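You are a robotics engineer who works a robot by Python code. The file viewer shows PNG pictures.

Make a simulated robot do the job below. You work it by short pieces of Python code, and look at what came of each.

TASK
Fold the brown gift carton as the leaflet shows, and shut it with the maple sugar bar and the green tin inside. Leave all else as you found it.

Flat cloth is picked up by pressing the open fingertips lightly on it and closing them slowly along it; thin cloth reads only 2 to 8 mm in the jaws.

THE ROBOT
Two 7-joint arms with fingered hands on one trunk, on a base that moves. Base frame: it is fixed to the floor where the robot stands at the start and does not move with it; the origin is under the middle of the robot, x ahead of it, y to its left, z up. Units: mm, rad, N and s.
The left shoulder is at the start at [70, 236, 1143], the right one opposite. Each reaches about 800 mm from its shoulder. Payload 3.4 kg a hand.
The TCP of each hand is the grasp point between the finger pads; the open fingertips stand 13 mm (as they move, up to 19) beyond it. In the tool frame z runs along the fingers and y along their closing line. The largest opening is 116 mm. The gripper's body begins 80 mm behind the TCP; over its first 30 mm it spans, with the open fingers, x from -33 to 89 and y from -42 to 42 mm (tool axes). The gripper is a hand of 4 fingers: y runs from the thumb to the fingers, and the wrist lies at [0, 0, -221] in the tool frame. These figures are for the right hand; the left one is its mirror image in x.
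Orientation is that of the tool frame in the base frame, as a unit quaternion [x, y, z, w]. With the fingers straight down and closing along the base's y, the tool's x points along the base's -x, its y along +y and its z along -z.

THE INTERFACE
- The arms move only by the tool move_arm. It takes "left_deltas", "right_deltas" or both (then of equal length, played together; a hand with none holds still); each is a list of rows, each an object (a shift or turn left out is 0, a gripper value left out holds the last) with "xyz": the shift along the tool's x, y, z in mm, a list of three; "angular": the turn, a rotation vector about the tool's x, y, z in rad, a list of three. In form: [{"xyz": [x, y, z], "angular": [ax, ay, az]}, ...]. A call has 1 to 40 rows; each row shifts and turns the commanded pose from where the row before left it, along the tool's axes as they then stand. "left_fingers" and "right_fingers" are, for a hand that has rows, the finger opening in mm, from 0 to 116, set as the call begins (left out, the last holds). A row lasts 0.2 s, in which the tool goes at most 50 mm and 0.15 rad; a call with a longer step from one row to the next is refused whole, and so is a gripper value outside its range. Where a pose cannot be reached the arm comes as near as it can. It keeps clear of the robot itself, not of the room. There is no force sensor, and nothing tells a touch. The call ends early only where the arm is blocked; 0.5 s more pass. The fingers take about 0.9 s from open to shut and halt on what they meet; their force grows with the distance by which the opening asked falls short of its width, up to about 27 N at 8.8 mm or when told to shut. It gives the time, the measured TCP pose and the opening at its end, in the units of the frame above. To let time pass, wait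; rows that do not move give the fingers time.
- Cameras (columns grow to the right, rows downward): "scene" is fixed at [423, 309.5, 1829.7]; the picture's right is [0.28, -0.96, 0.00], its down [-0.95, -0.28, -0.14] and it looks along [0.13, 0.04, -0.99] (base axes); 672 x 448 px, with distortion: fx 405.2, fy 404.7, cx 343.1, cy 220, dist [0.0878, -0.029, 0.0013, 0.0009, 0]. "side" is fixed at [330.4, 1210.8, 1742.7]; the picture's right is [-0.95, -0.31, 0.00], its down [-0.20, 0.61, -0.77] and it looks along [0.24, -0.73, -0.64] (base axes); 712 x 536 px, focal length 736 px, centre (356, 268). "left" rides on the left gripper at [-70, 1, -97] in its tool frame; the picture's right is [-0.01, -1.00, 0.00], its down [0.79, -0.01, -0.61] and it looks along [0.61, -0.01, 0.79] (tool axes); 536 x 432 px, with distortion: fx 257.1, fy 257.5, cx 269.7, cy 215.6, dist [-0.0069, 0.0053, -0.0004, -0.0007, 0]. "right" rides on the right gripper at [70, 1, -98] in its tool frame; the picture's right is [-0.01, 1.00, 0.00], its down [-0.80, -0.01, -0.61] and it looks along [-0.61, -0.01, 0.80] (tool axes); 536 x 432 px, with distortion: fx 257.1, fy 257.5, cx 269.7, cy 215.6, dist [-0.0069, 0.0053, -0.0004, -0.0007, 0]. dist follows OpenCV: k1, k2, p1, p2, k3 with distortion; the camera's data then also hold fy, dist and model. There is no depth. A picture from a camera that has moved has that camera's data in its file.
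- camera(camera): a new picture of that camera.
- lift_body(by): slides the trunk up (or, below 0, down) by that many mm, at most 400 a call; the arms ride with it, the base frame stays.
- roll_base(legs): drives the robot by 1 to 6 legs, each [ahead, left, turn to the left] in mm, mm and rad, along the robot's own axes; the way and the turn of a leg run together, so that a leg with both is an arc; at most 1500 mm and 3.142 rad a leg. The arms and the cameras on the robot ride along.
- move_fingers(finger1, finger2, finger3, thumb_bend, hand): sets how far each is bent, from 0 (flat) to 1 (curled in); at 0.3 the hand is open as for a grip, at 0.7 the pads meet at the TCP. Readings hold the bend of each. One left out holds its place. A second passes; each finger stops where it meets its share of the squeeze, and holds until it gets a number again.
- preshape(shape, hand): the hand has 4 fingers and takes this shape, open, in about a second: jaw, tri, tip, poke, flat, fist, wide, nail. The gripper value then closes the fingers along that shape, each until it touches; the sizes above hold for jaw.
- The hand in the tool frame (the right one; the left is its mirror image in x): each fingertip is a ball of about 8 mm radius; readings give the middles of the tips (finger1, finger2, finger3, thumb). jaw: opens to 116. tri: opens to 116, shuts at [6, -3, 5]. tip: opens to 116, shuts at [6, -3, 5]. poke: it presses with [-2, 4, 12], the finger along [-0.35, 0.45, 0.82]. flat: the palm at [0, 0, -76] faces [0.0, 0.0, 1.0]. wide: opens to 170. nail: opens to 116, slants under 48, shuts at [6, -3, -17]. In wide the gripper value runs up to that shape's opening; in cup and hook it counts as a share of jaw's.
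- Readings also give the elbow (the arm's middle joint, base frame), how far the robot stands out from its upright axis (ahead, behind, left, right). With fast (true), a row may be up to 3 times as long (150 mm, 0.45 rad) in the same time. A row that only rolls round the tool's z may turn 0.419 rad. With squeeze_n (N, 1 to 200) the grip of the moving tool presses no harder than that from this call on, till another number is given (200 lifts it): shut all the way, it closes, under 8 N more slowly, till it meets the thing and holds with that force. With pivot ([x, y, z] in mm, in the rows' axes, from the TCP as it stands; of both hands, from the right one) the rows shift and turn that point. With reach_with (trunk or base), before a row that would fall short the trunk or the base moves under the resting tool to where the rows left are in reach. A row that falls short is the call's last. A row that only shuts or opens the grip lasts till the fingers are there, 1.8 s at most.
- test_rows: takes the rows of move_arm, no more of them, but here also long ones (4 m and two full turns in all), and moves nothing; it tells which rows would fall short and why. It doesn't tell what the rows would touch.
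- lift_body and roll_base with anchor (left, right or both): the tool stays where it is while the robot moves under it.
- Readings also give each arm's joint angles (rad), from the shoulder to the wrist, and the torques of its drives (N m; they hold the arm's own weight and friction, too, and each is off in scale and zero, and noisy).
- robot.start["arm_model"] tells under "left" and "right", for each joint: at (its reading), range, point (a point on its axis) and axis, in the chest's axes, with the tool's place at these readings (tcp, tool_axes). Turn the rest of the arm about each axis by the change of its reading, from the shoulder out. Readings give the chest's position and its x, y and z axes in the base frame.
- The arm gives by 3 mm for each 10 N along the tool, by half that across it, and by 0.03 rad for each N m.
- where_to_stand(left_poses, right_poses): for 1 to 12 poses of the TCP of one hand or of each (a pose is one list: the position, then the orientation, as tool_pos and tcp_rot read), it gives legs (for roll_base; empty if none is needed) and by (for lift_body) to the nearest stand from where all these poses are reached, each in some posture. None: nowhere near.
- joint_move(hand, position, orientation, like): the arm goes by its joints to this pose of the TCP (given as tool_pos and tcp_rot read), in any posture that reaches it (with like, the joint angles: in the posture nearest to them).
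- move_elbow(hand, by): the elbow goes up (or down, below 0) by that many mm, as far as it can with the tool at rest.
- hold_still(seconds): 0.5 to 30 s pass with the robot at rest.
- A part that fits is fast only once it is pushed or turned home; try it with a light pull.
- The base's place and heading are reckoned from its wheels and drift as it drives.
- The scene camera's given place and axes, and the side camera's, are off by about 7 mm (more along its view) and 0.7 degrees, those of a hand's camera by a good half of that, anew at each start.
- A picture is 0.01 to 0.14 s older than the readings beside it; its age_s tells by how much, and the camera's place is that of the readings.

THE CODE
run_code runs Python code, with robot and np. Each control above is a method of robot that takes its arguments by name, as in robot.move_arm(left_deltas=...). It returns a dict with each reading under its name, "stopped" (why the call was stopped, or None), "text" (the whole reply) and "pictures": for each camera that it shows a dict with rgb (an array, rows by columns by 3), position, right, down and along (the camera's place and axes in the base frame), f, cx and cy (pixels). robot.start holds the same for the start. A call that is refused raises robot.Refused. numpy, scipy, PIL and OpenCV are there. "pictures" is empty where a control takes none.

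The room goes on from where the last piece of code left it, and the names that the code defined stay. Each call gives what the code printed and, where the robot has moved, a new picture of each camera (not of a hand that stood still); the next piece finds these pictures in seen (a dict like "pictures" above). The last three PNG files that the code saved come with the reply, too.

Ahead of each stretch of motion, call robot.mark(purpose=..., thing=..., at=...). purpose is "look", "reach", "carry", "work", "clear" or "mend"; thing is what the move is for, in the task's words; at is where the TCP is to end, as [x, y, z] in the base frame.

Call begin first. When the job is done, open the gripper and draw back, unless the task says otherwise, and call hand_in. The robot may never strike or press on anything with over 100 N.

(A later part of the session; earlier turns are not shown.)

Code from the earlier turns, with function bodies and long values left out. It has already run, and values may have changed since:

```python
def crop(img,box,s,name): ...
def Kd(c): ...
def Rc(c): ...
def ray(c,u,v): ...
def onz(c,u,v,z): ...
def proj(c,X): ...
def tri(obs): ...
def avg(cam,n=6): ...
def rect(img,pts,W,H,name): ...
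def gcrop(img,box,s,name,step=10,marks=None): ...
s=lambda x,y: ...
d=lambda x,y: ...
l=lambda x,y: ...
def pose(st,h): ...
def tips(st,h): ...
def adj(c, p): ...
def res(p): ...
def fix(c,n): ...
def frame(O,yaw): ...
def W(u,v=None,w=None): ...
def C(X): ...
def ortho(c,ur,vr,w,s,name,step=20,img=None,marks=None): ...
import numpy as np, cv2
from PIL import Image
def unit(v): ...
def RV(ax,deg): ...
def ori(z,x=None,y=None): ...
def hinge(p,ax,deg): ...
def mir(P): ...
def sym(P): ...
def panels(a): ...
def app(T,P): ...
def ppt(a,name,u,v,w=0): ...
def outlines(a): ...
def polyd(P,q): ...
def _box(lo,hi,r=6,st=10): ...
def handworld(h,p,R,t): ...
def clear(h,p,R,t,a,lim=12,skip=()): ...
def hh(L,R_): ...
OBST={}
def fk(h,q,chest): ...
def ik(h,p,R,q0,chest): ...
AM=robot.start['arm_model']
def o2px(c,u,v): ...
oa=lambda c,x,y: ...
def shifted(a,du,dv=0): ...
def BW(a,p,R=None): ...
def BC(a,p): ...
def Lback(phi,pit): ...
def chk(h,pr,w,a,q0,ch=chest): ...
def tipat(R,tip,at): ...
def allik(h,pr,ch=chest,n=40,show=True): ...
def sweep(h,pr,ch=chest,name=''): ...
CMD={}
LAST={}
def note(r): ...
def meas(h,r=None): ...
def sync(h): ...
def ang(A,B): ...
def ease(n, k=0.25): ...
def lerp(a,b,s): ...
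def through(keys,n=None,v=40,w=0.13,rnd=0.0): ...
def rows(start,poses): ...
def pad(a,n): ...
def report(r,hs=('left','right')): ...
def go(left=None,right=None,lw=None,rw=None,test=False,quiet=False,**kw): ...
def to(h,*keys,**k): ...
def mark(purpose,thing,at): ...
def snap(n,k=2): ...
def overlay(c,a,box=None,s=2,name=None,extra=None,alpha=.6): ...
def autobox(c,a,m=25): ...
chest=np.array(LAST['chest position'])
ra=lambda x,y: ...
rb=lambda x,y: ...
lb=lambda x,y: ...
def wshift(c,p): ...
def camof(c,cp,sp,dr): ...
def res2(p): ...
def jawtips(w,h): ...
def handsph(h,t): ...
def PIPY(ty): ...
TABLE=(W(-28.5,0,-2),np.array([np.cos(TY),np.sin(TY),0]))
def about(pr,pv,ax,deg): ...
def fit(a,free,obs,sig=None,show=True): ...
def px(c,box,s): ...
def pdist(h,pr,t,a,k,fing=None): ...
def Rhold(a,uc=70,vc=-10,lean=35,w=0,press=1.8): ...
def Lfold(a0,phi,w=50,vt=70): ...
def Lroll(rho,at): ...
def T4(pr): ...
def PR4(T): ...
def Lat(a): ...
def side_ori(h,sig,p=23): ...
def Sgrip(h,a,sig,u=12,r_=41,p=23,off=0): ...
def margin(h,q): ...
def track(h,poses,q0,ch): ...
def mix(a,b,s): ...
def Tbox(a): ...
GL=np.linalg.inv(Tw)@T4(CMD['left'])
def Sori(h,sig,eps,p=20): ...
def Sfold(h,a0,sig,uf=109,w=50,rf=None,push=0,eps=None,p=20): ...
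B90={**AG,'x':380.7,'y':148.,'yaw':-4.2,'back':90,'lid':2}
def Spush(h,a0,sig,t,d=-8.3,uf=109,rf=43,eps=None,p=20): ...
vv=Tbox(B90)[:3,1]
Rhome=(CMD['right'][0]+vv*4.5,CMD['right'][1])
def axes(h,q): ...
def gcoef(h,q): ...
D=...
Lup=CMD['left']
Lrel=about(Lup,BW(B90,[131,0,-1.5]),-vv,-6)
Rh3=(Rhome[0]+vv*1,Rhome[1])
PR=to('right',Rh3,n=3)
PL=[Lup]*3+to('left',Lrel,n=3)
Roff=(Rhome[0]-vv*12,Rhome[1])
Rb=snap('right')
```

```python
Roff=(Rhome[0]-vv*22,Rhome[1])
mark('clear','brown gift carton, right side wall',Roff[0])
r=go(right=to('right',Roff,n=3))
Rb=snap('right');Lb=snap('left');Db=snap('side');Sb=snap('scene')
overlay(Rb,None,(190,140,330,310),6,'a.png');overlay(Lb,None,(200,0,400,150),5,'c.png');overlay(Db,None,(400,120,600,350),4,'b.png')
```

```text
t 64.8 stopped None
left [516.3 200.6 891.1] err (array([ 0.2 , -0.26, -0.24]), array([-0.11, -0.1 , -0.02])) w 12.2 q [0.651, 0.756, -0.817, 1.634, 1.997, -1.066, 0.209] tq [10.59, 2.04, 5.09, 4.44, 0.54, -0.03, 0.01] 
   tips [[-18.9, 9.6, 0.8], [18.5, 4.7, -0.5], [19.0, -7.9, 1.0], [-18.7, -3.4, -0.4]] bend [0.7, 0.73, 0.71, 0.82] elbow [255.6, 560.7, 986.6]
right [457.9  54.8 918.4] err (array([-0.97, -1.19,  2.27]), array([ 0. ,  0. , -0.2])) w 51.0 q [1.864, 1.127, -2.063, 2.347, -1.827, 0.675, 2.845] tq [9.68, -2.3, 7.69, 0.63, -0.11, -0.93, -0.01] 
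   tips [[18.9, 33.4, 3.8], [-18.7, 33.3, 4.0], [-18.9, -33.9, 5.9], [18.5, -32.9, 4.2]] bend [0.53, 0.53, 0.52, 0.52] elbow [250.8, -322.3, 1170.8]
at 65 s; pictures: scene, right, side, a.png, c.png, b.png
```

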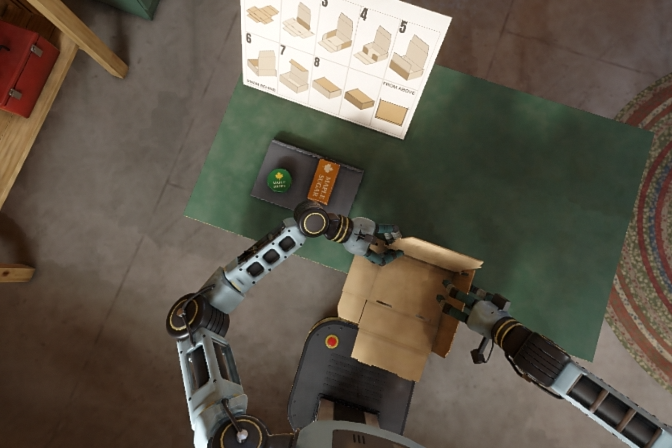

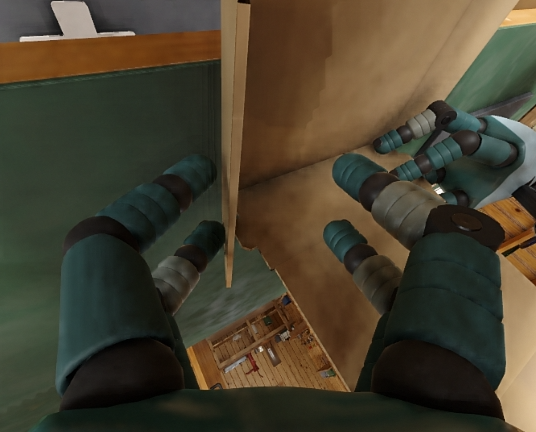

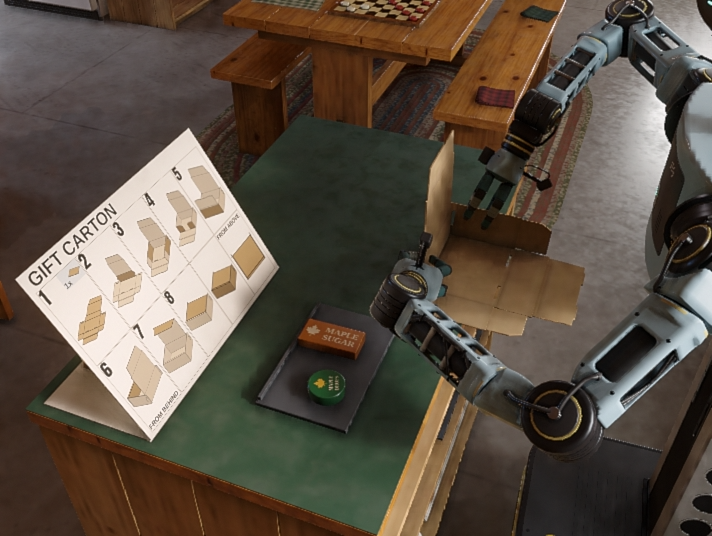

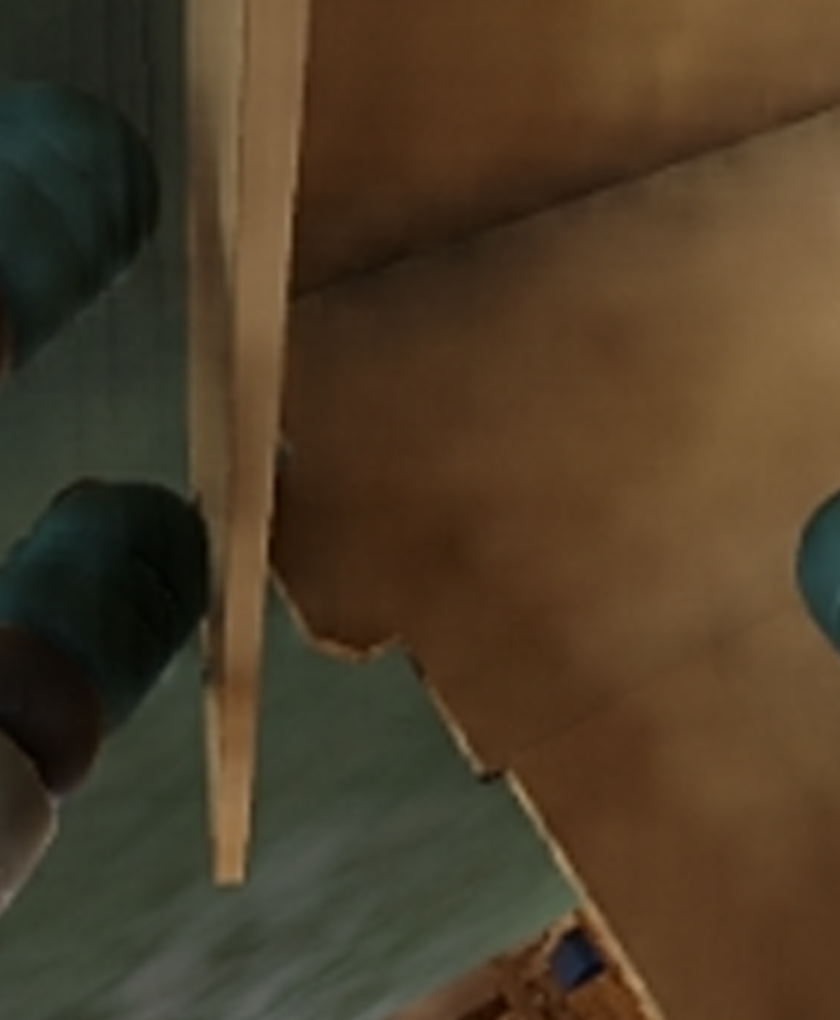

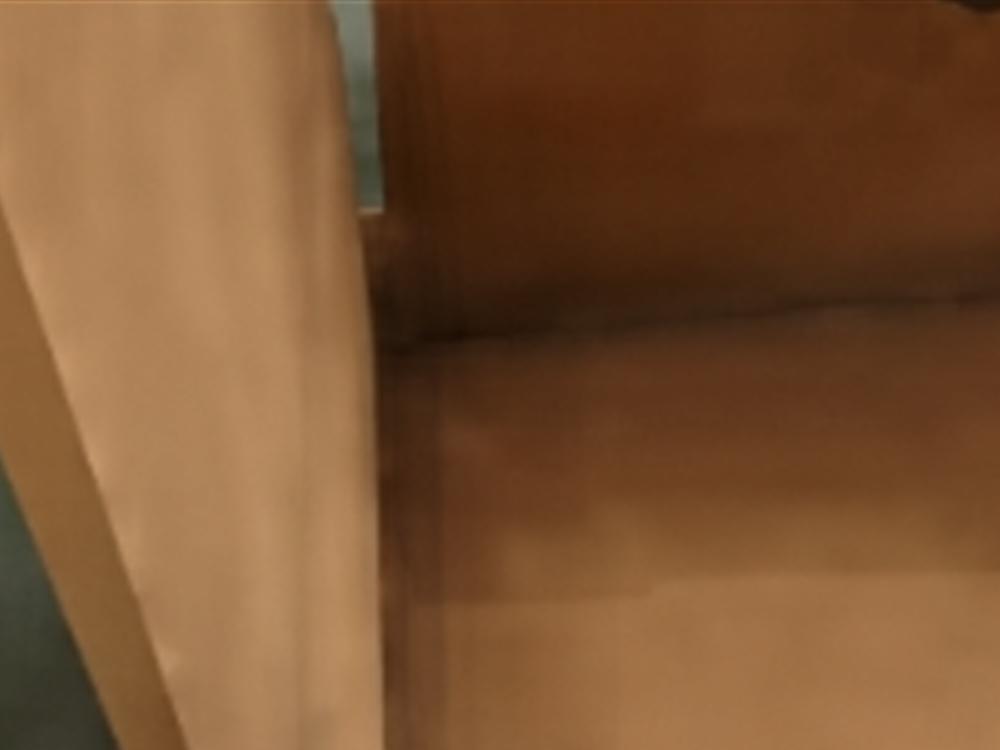

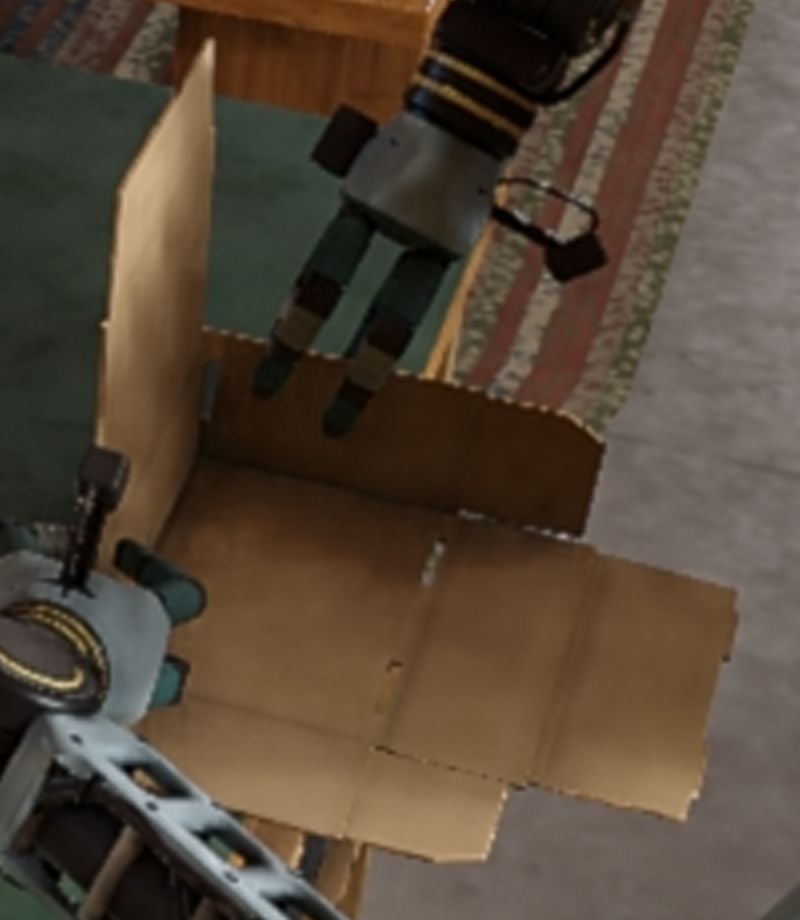

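```python
Roff=(Rhome[0]-vv*44+np.array([0,0,-7.]),Rhome[1])
print(clear('right',*Roff,51,{**B90,'sR':48},10))
mark('clear','brown gift carton, right side wall',Roff[0])
r=go(right=to('right',Roff,n=4))
Rb=snap('right');Lb=snap('left');Db=snap('side');Sb=snap('scene')
overlay(Rb,None,(150,0,400,330),3.5,'a.png');overlay(Sb,{**B90,'back':85,'sR':55},(310,170,560,400),4,'c.png');overlay(Db,{**B90,'back':85,'sR':55},(400,120,600,350),4,'b.png')
```

```text
['sR:f3d 3.6(out)']
t 66.0 stopped None
left [516.1 200.3 890.9] err (array([ 0.  , -0.56, -0.44]), array([-0.05, -0.01, -0.17])) w 12.2 q [0.653, 0.756, -0.819, 1.634, 1.995, -1.066, 0.211] tq [11.19, 2.48, 5.37, 4.52, 0.57, 0.08, 0.05] 
   tips [[-18.9, 9.6, 0.8], [18.5, 4.7, -0.5], [19.0, -7.9, 1.0], [-18.7, -3.4, -0.4]] bend [0.7, 0.73, 0.71, 0.82] elbow [253.6, 557.6, 983.8]
right [455.   35.1 911.4] err (array([-2.26,  1.05,  2.27]), array([ 0. ,  0. , -0.2])) w 50.7 q [1.852, 1.211, -2.082, 2.353, -1.798, 0.67, 2.738] tq [7.94, -1.15, 6.7, 1.07, -0.1, -0.6, 0.02] 
   tips [[18.9, 33.4, 3.8], [-18.7, 33.3, 4.0], [-19.3, -33.2, 5.4], [18.5, -32.9, 4.2]] bend [0.53, 0.53, 0.53, 0.52] elbow [232.3, -335.1, 1159.6]
at 66 s; pictures: scene, right, side, a.png, c.png, b.png
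```

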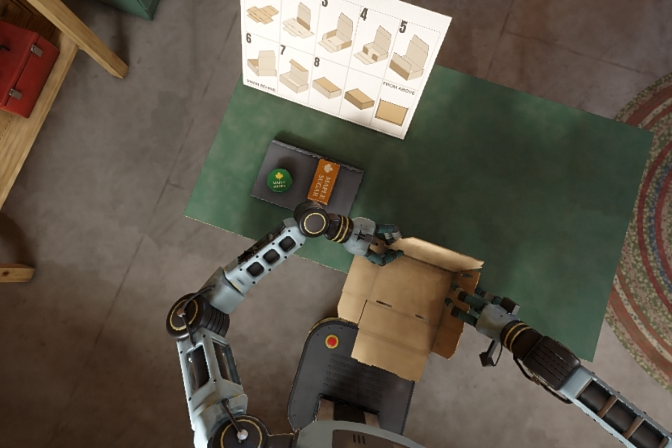

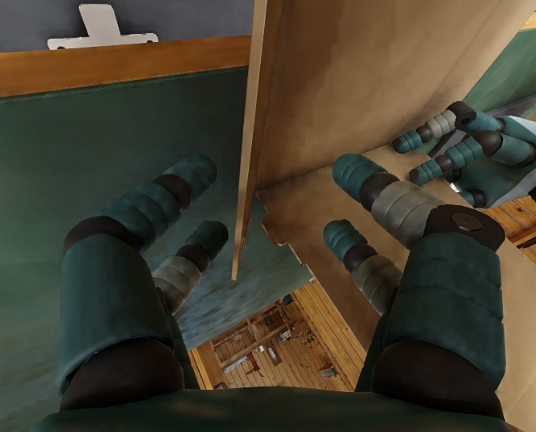

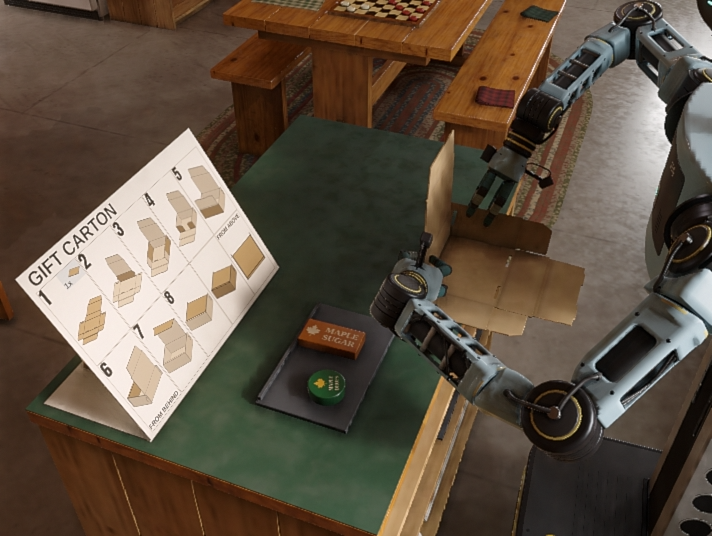

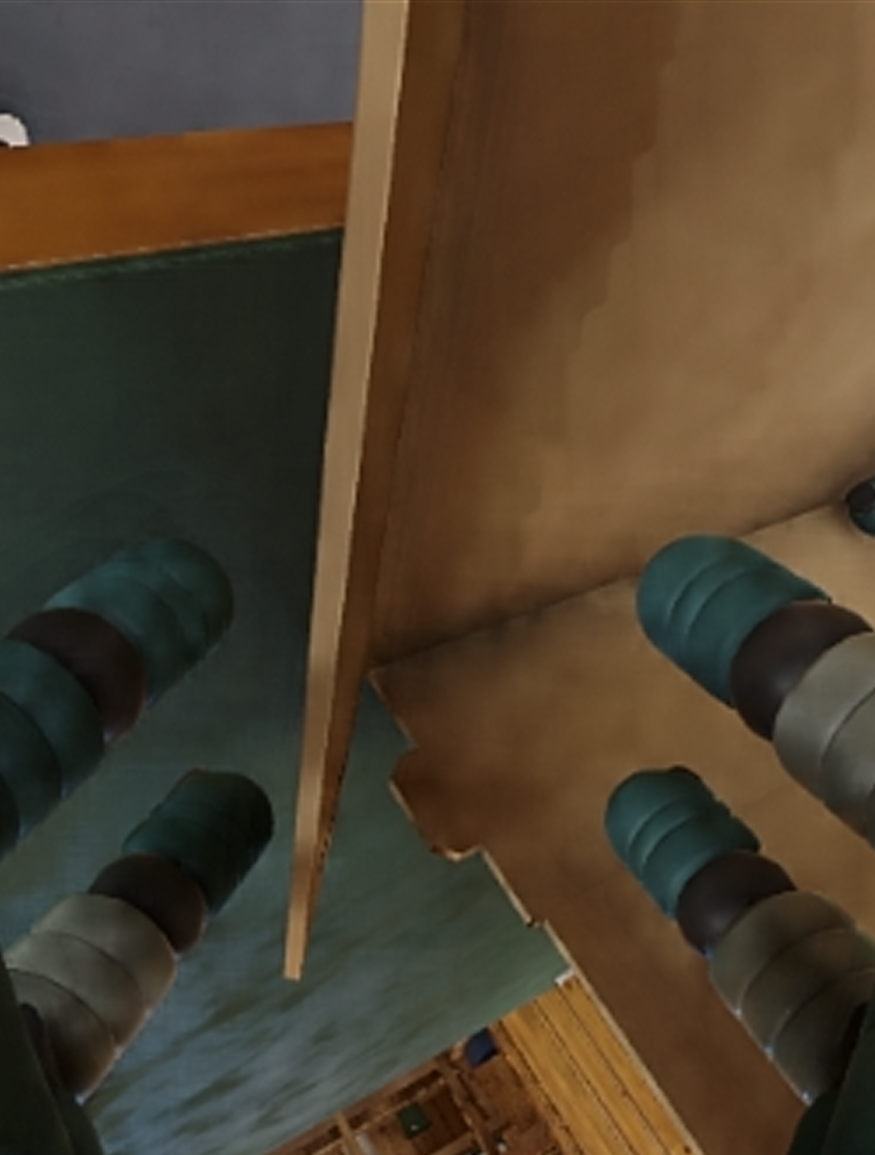

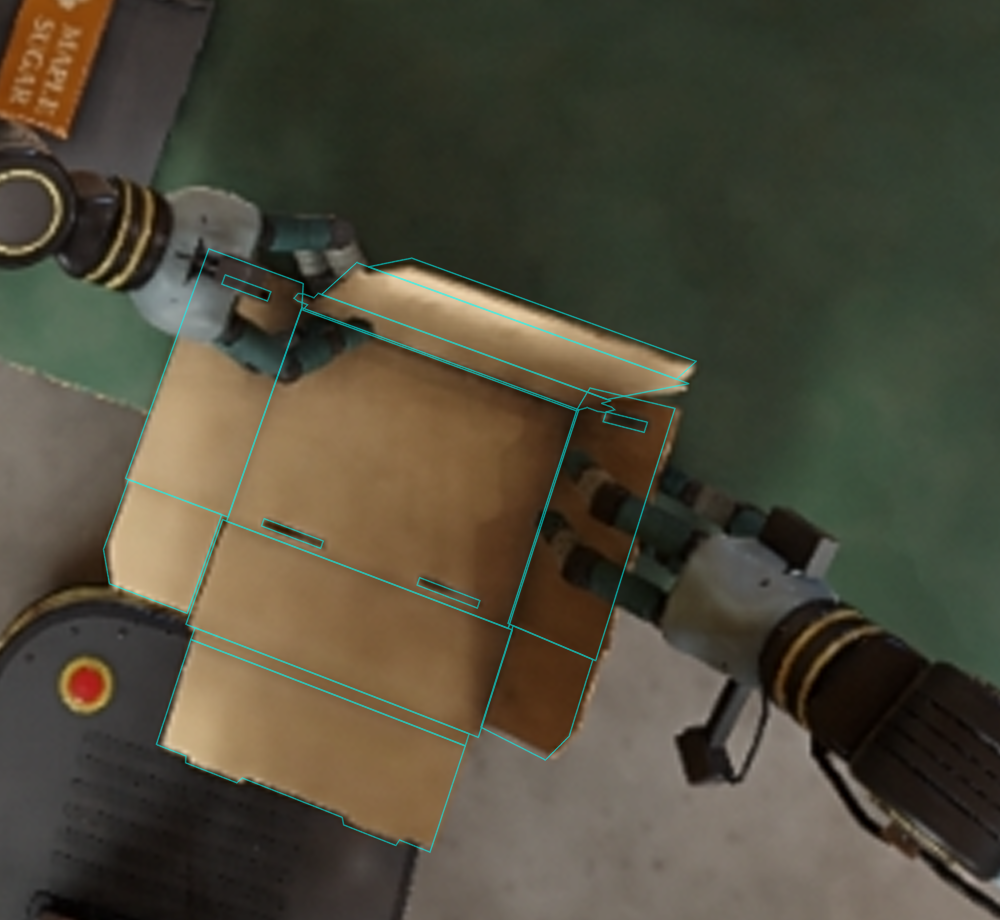

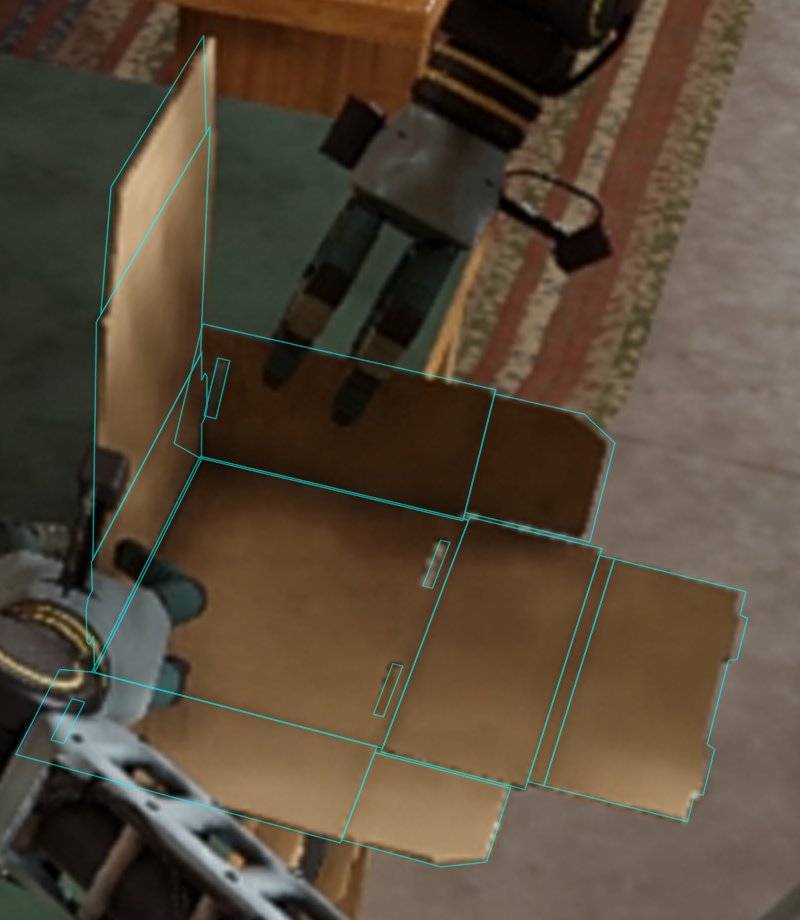

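```python
import inspect, os
C={n:snap(n) for n in ['scene','side','left','right']}
print(B90)
a0={**B90,'back':86,'sR':53}
Image.fromarray(np.hstack([cv2.resize(C['scene']['rgb'],(804,536)),C['side']['rgb']])).save('a.png')
Image.fromarray(np.hstack([C['left']['rgb'],C['right']['rgb']])).resize((1608,648)).save('b.png')
report(LAST)
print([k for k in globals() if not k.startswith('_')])
```

```text
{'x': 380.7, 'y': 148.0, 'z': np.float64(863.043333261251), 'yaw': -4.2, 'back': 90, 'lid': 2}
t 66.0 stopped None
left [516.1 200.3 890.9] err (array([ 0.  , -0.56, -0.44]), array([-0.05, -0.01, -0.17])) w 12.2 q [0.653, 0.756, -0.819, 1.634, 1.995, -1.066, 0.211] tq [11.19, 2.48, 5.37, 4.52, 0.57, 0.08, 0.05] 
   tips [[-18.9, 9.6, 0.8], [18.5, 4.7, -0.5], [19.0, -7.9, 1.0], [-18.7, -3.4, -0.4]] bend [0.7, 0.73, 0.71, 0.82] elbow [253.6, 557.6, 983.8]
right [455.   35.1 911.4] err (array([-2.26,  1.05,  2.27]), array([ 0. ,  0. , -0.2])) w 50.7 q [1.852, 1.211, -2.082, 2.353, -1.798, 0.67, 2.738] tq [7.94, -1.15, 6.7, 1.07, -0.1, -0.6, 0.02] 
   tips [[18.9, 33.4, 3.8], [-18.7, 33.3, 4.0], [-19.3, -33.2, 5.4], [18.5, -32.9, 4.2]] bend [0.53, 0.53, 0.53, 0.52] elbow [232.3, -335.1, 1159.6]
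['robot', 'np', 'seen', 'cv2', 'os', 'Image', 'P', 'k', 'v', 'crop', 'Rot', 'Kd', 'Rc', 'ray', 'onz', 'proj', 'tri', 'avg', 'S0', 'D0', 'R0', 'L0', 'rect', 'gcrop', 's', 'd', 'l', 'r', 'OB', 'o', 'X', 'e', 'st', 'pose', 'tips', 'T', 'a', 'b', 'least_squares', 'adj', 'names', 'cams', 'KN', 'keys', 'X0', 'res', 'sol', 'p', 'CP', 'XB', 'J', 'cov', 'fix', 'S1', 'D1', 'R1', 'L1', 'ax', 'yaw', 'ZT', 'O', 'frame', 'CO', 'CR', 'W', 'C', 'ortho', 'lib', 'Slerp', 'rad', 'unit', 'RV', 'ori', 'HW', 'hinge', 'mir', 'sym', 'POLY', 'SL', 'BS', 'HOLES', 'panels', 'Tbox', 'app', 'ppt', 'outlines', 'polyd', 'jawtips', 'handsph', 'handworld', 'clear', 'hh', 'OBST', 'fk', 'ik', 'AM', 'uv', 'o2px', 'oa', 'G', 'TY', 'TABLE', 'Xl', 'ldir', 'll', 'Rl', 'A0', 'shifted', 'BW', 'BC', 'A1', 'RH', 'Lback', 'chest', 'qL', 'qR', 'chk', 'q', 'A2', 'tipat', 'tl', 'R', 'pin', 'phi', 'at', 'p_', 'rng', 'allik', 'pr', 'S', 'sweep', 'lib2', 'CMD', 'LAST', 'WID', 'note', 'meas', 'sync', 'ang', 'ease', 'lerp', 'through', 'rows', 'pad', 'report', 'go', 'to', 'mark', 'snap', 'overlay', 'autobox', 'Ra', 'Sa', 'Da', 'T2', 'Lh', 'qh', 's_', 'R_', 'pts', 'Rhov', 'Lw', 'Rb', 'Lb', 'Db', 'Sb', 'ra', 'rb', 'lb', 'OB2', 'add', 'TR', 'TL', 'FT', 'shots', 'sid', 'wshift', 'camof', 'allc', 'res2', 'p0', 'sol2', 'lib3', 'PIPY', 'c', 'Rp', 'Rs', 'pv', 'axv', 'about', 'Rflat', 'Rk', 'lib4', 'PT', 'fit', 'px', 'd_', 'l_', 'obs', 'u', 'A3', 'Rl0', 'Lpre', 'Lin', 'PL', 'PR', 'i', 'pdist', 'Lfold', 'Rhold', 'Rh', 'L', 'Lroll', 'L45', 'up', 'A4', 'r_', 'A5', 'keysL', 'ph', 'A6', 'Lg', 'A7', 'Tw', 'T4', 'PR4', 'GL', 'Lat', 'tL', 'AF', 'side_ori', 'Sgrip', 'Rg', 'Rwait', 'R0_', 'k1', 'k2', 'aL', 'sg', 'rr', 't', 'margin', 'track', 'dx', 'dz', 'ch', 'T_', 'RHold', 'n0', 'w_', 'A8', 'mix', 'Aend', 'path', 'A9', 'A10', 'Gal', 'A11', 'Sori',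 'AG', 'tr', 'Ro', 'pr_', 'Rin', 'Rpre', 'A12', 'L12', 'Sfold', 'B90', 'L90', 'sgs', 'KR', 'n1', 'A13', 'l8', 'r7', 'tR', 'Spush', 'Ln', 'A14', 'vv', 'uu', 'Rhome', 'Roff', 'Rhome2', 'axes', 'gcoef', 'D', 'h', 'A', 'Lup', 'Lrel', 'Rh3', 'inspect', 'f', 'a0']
at 66 s; pictures: a.png, b.png
```

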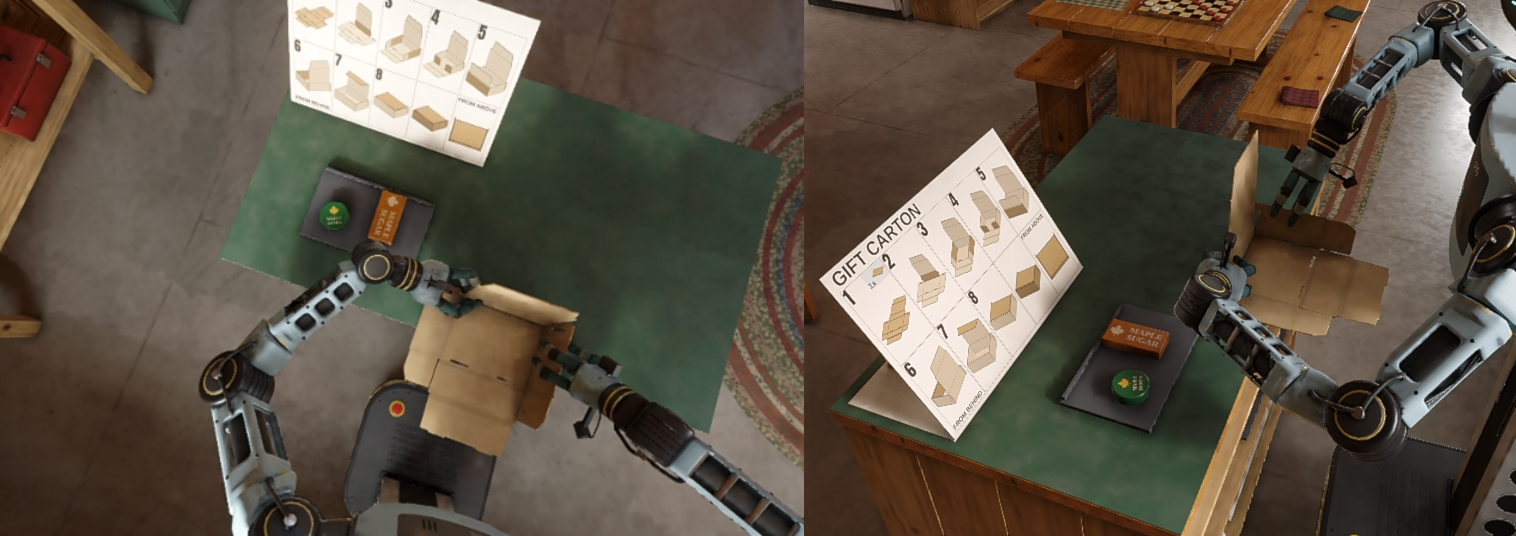

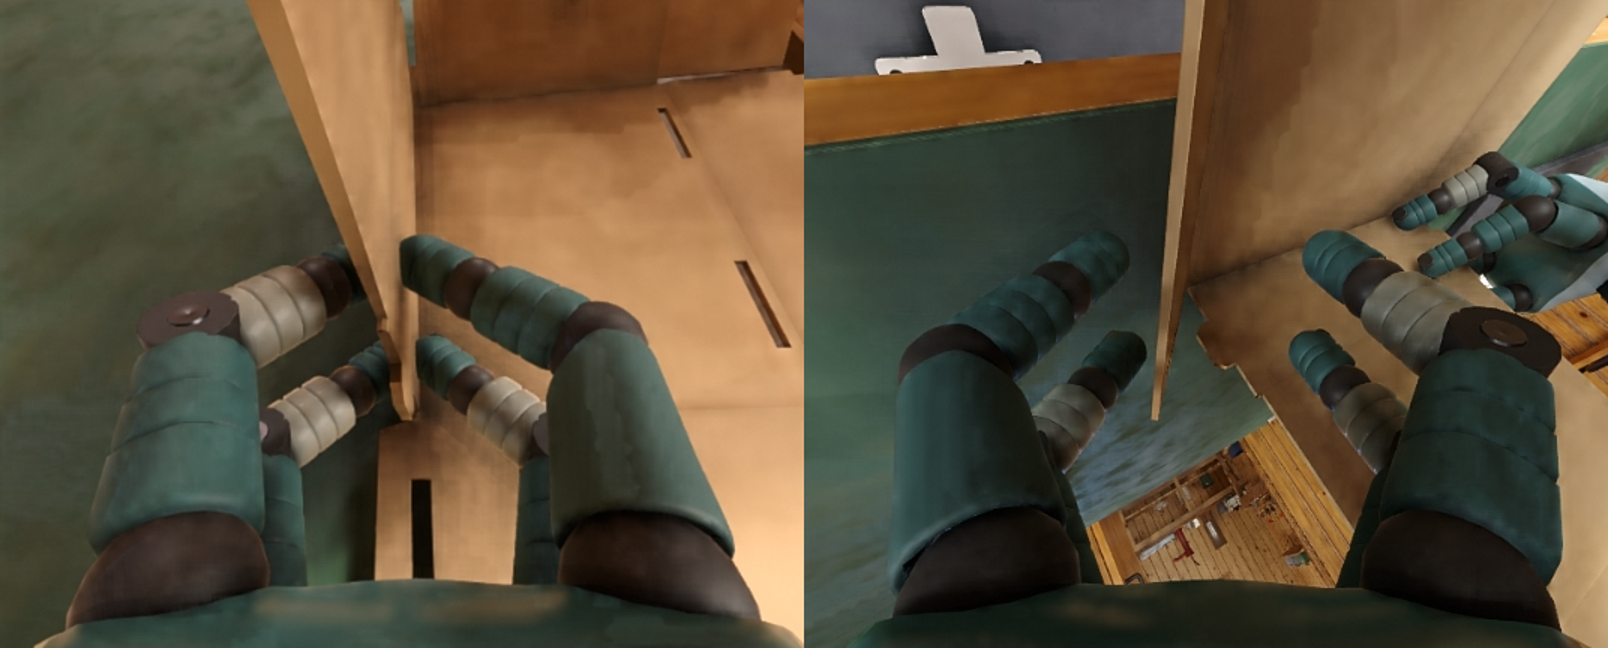

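```python
c=fix(avg('side',6),'side'); s_=fix(avg('scene',6),'scene')
# leaflet corners in the side picture
src=np.float32([[820-804,277],[993-804,129],[1083-804,268],[957-804,441]])
dst=np.float32([[0,0],[1500,0],[1500,1050],[0,1050]])
H=cv2.getPerspectiveTransform(src,dst)
Image.fromarray(cv2.warpPerspective(c['rgb'],H,(1500,1050),flags=cv2.INTER_CUBIC)).save('a.png')
Image.fromarray(cv2.resize(s_['rgb'][0:150,230:465],None,fx=6.5,fy=6.5,interpolation=cv2.INTER_CUBIC)).save('b.png')
```

```text
at 66 s; pictures: a.png, b.png
```

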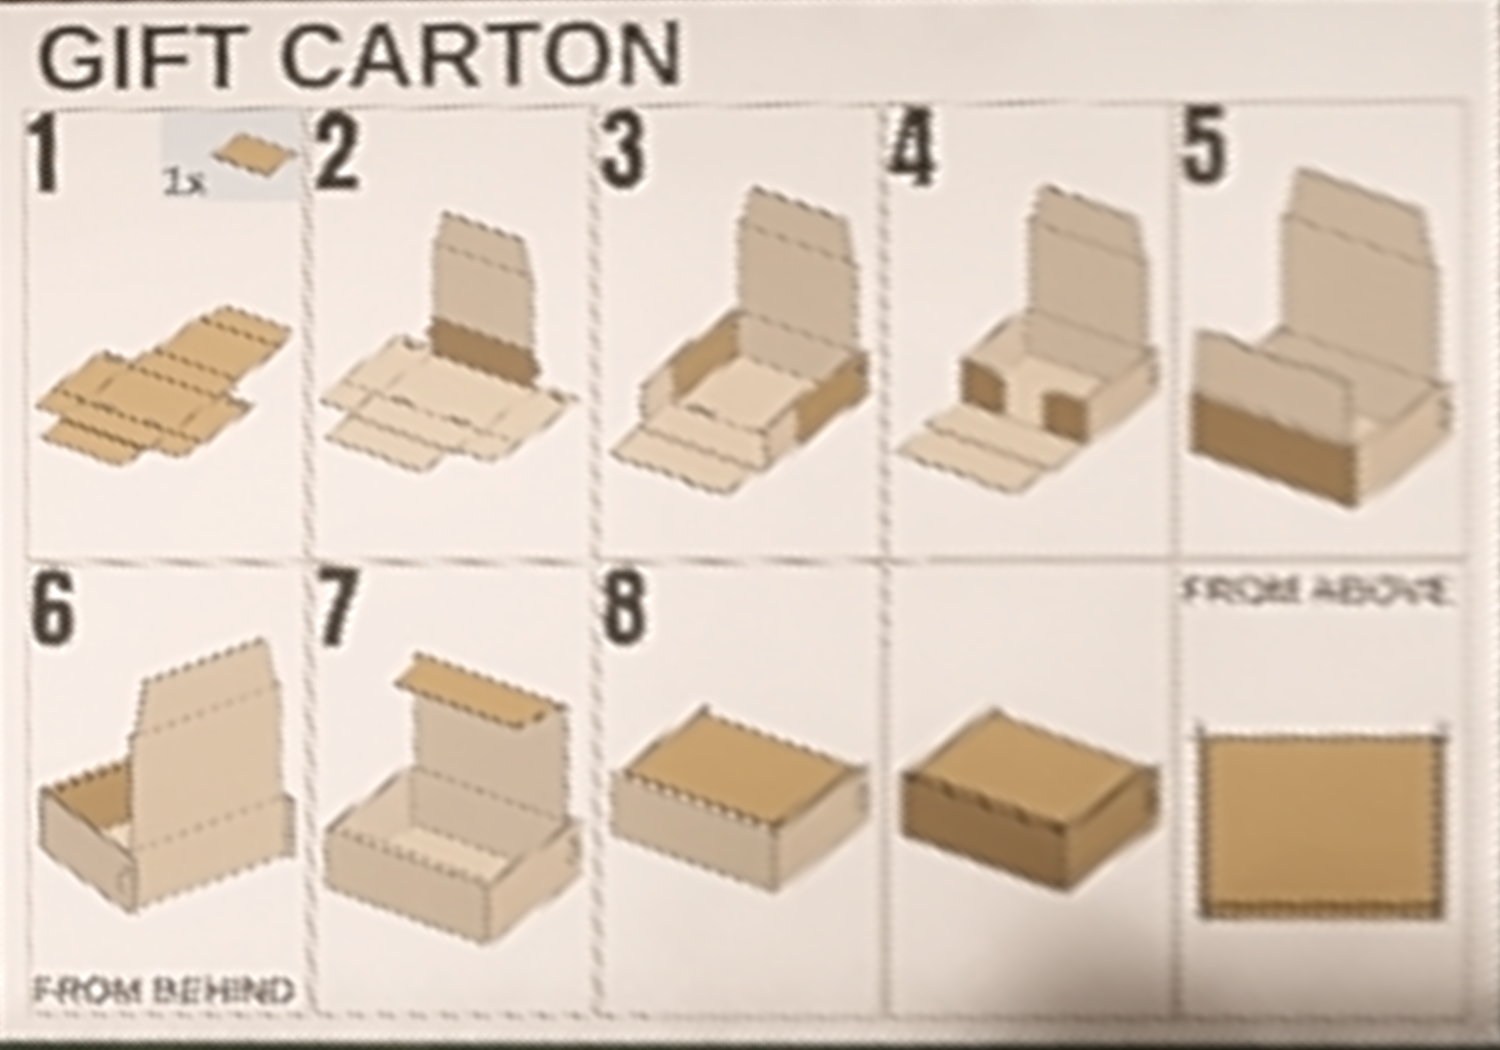

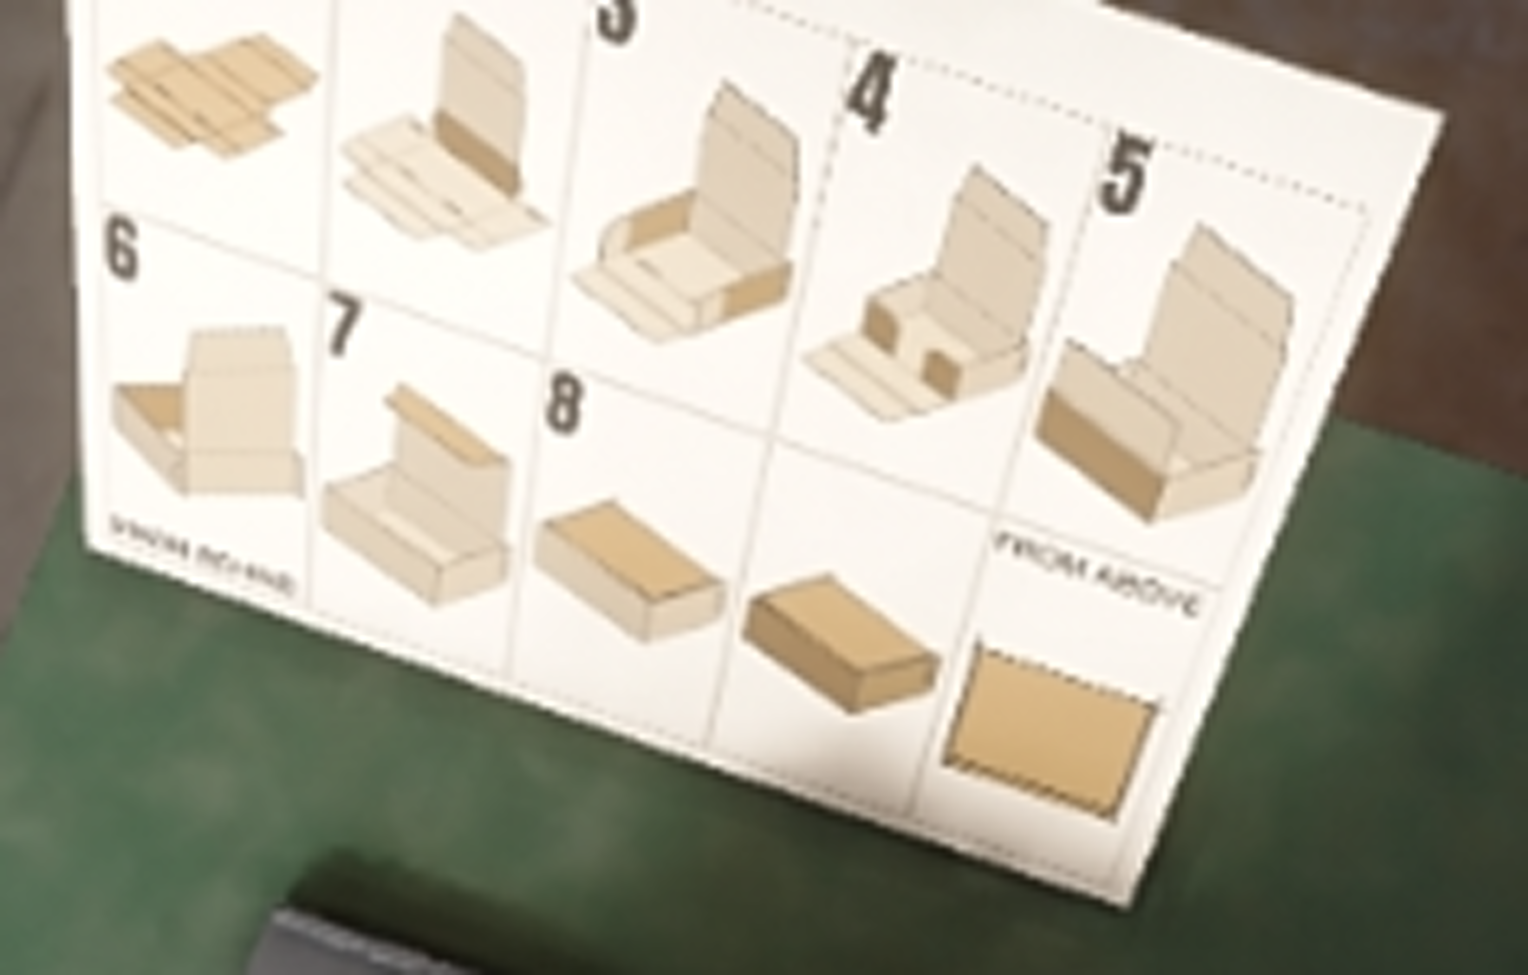

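```python
a0={**B90,'back':86,'sR':53}
i1=overlay(C['scene'],a0,(320,215,520,400),4)
i2=overlay(C['side'],a0,(380,120,610,350),3.217)
Image.fromarray(np.hstack([i1[:739],i2[:739]])).save('a.png')
Image.fromarray(np.hstack([overlay(C['left'],a0,None,1.5),overlay(C['right'],a0,None,1.5)])).save('b.png')
for h in ('left','right'): print(h,np.round(AM[h]['range'],2).tolist())
print(chest,LAST.keys())
print(LAST['chest'] if 'chest' in LAST else None)
for h in ('left','right'):
    p,R=CMD[h];Rb_=Tbox(B90)[:3,:3];print(h,BC(B90,p).round(1),'\n',(Rb_.T@R).round(3))
print(GL.round(2)); print(OBST.keys(),TABLE)
for b in (86,75,70,66,63):
    a={**a0,'back':b};print(b,BC(a,Lat(a)[0]).round(1),clear('left',*Lat(a),LAST['left_fingertips'],a,skip=('back',)))
```

```text
left [[-1.15, 2.97], [-0.4, 2.57], [-2.57, 2.57], [0.03, 2.51], [-2.86, 2.86], [-2.01, 2.01], [-3.0, 3.0]]
right [[-1.15, 2.97], [-0.4, 2.57], [-2.57, 2.57], [0.03, 2.51], [-2.86, 2.86], [-2.01, 2.01], [-3.0, 3.0]]
[  43.9  152.1 1143.2] dict_keys(['stopped', 'text', 't', 'left_tool_pos', 'left_tcp_rot', 'left_width', 'left_shape', 'left_bend', 'left_fingertips', 'left_joint angles', 'left_joint torques', 'left_elbow', 'right_tool_pos', 'right_tcp_rot', 'right_width', 'right_shape', 'right_bend', 'right_fingertips', 'right_joint angles', 'right_joint torques', 'right_elbow', 'trunk travel left (down, up)', 'robot x, y, heading', 'stands out', 'chest position', 'chest axes', 'pictures', "left joints allow a turn about the tool's z of", "right joints allow a turn about the tool's z of"])
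None
left [131.2  62.6  28.3] 
 [[ 0.1  1.   0.1]
 [ 0.4  0.  -0.9]
 [-0.9  0.1 -0.4]]
right [  84.7 -108.    46.1] 
 [[-0.9 -0.2  0.3]
 [-0.   0.8  0.5]
 [-0.3  0.5 -0.8]]
[[ -0.9   0.2  -0.4 160.7]
 [  0.4  -0.   -0.9  63.3]
 [ -0.2  -1.   -0.1   1.2]
 [  0.    0.    0.    1. ]]
dict_keys(['tray', 'bar', 'tin', 'leaflet', 'rim']) (array([422.6, 157.5, 861. ]), array([ 1. , -0.1,  0. ]))
86 [130.9  63.3  28.8] ['base:f3t 2.3(in)', 'lid:f1m -2.9(out)', 'sL:f3d 7.5(in)', 'TABLE:f3t 4.3']
75 [136.6  63.3  28.3] ['base:f3t 3.2(in)', 'lid:f1m -2.9(out)', 'sL:f3d 8.5(in)', 'TABLE:f3t 5.2']
70 [139.1  63.3  27.7] ['base:f3t 3.5(in)', 'lid:f1m -2.9(out)', 'sL:f2d 8.4(in)', 'TABLE:f2t 4.5']
66 [141.1  63.3  27. ] ['base:f3t 3.6(in)', 'lid:f1m -2.9(out)', 'sL:f2d 7.8(in)', 'TABLE:f2t 3.8', 'tray:bbox 19.9']
63 [142.6  63.3  26.4] ['base:f3t 3.7(in)', 'lid:f1m -2.9(out)', 'sL:f2d 7.3(in)', 'TABLE:f2t 3.2', 'tray:bbox 19.0']
at 66 s; pictures: a.png, b.png
```

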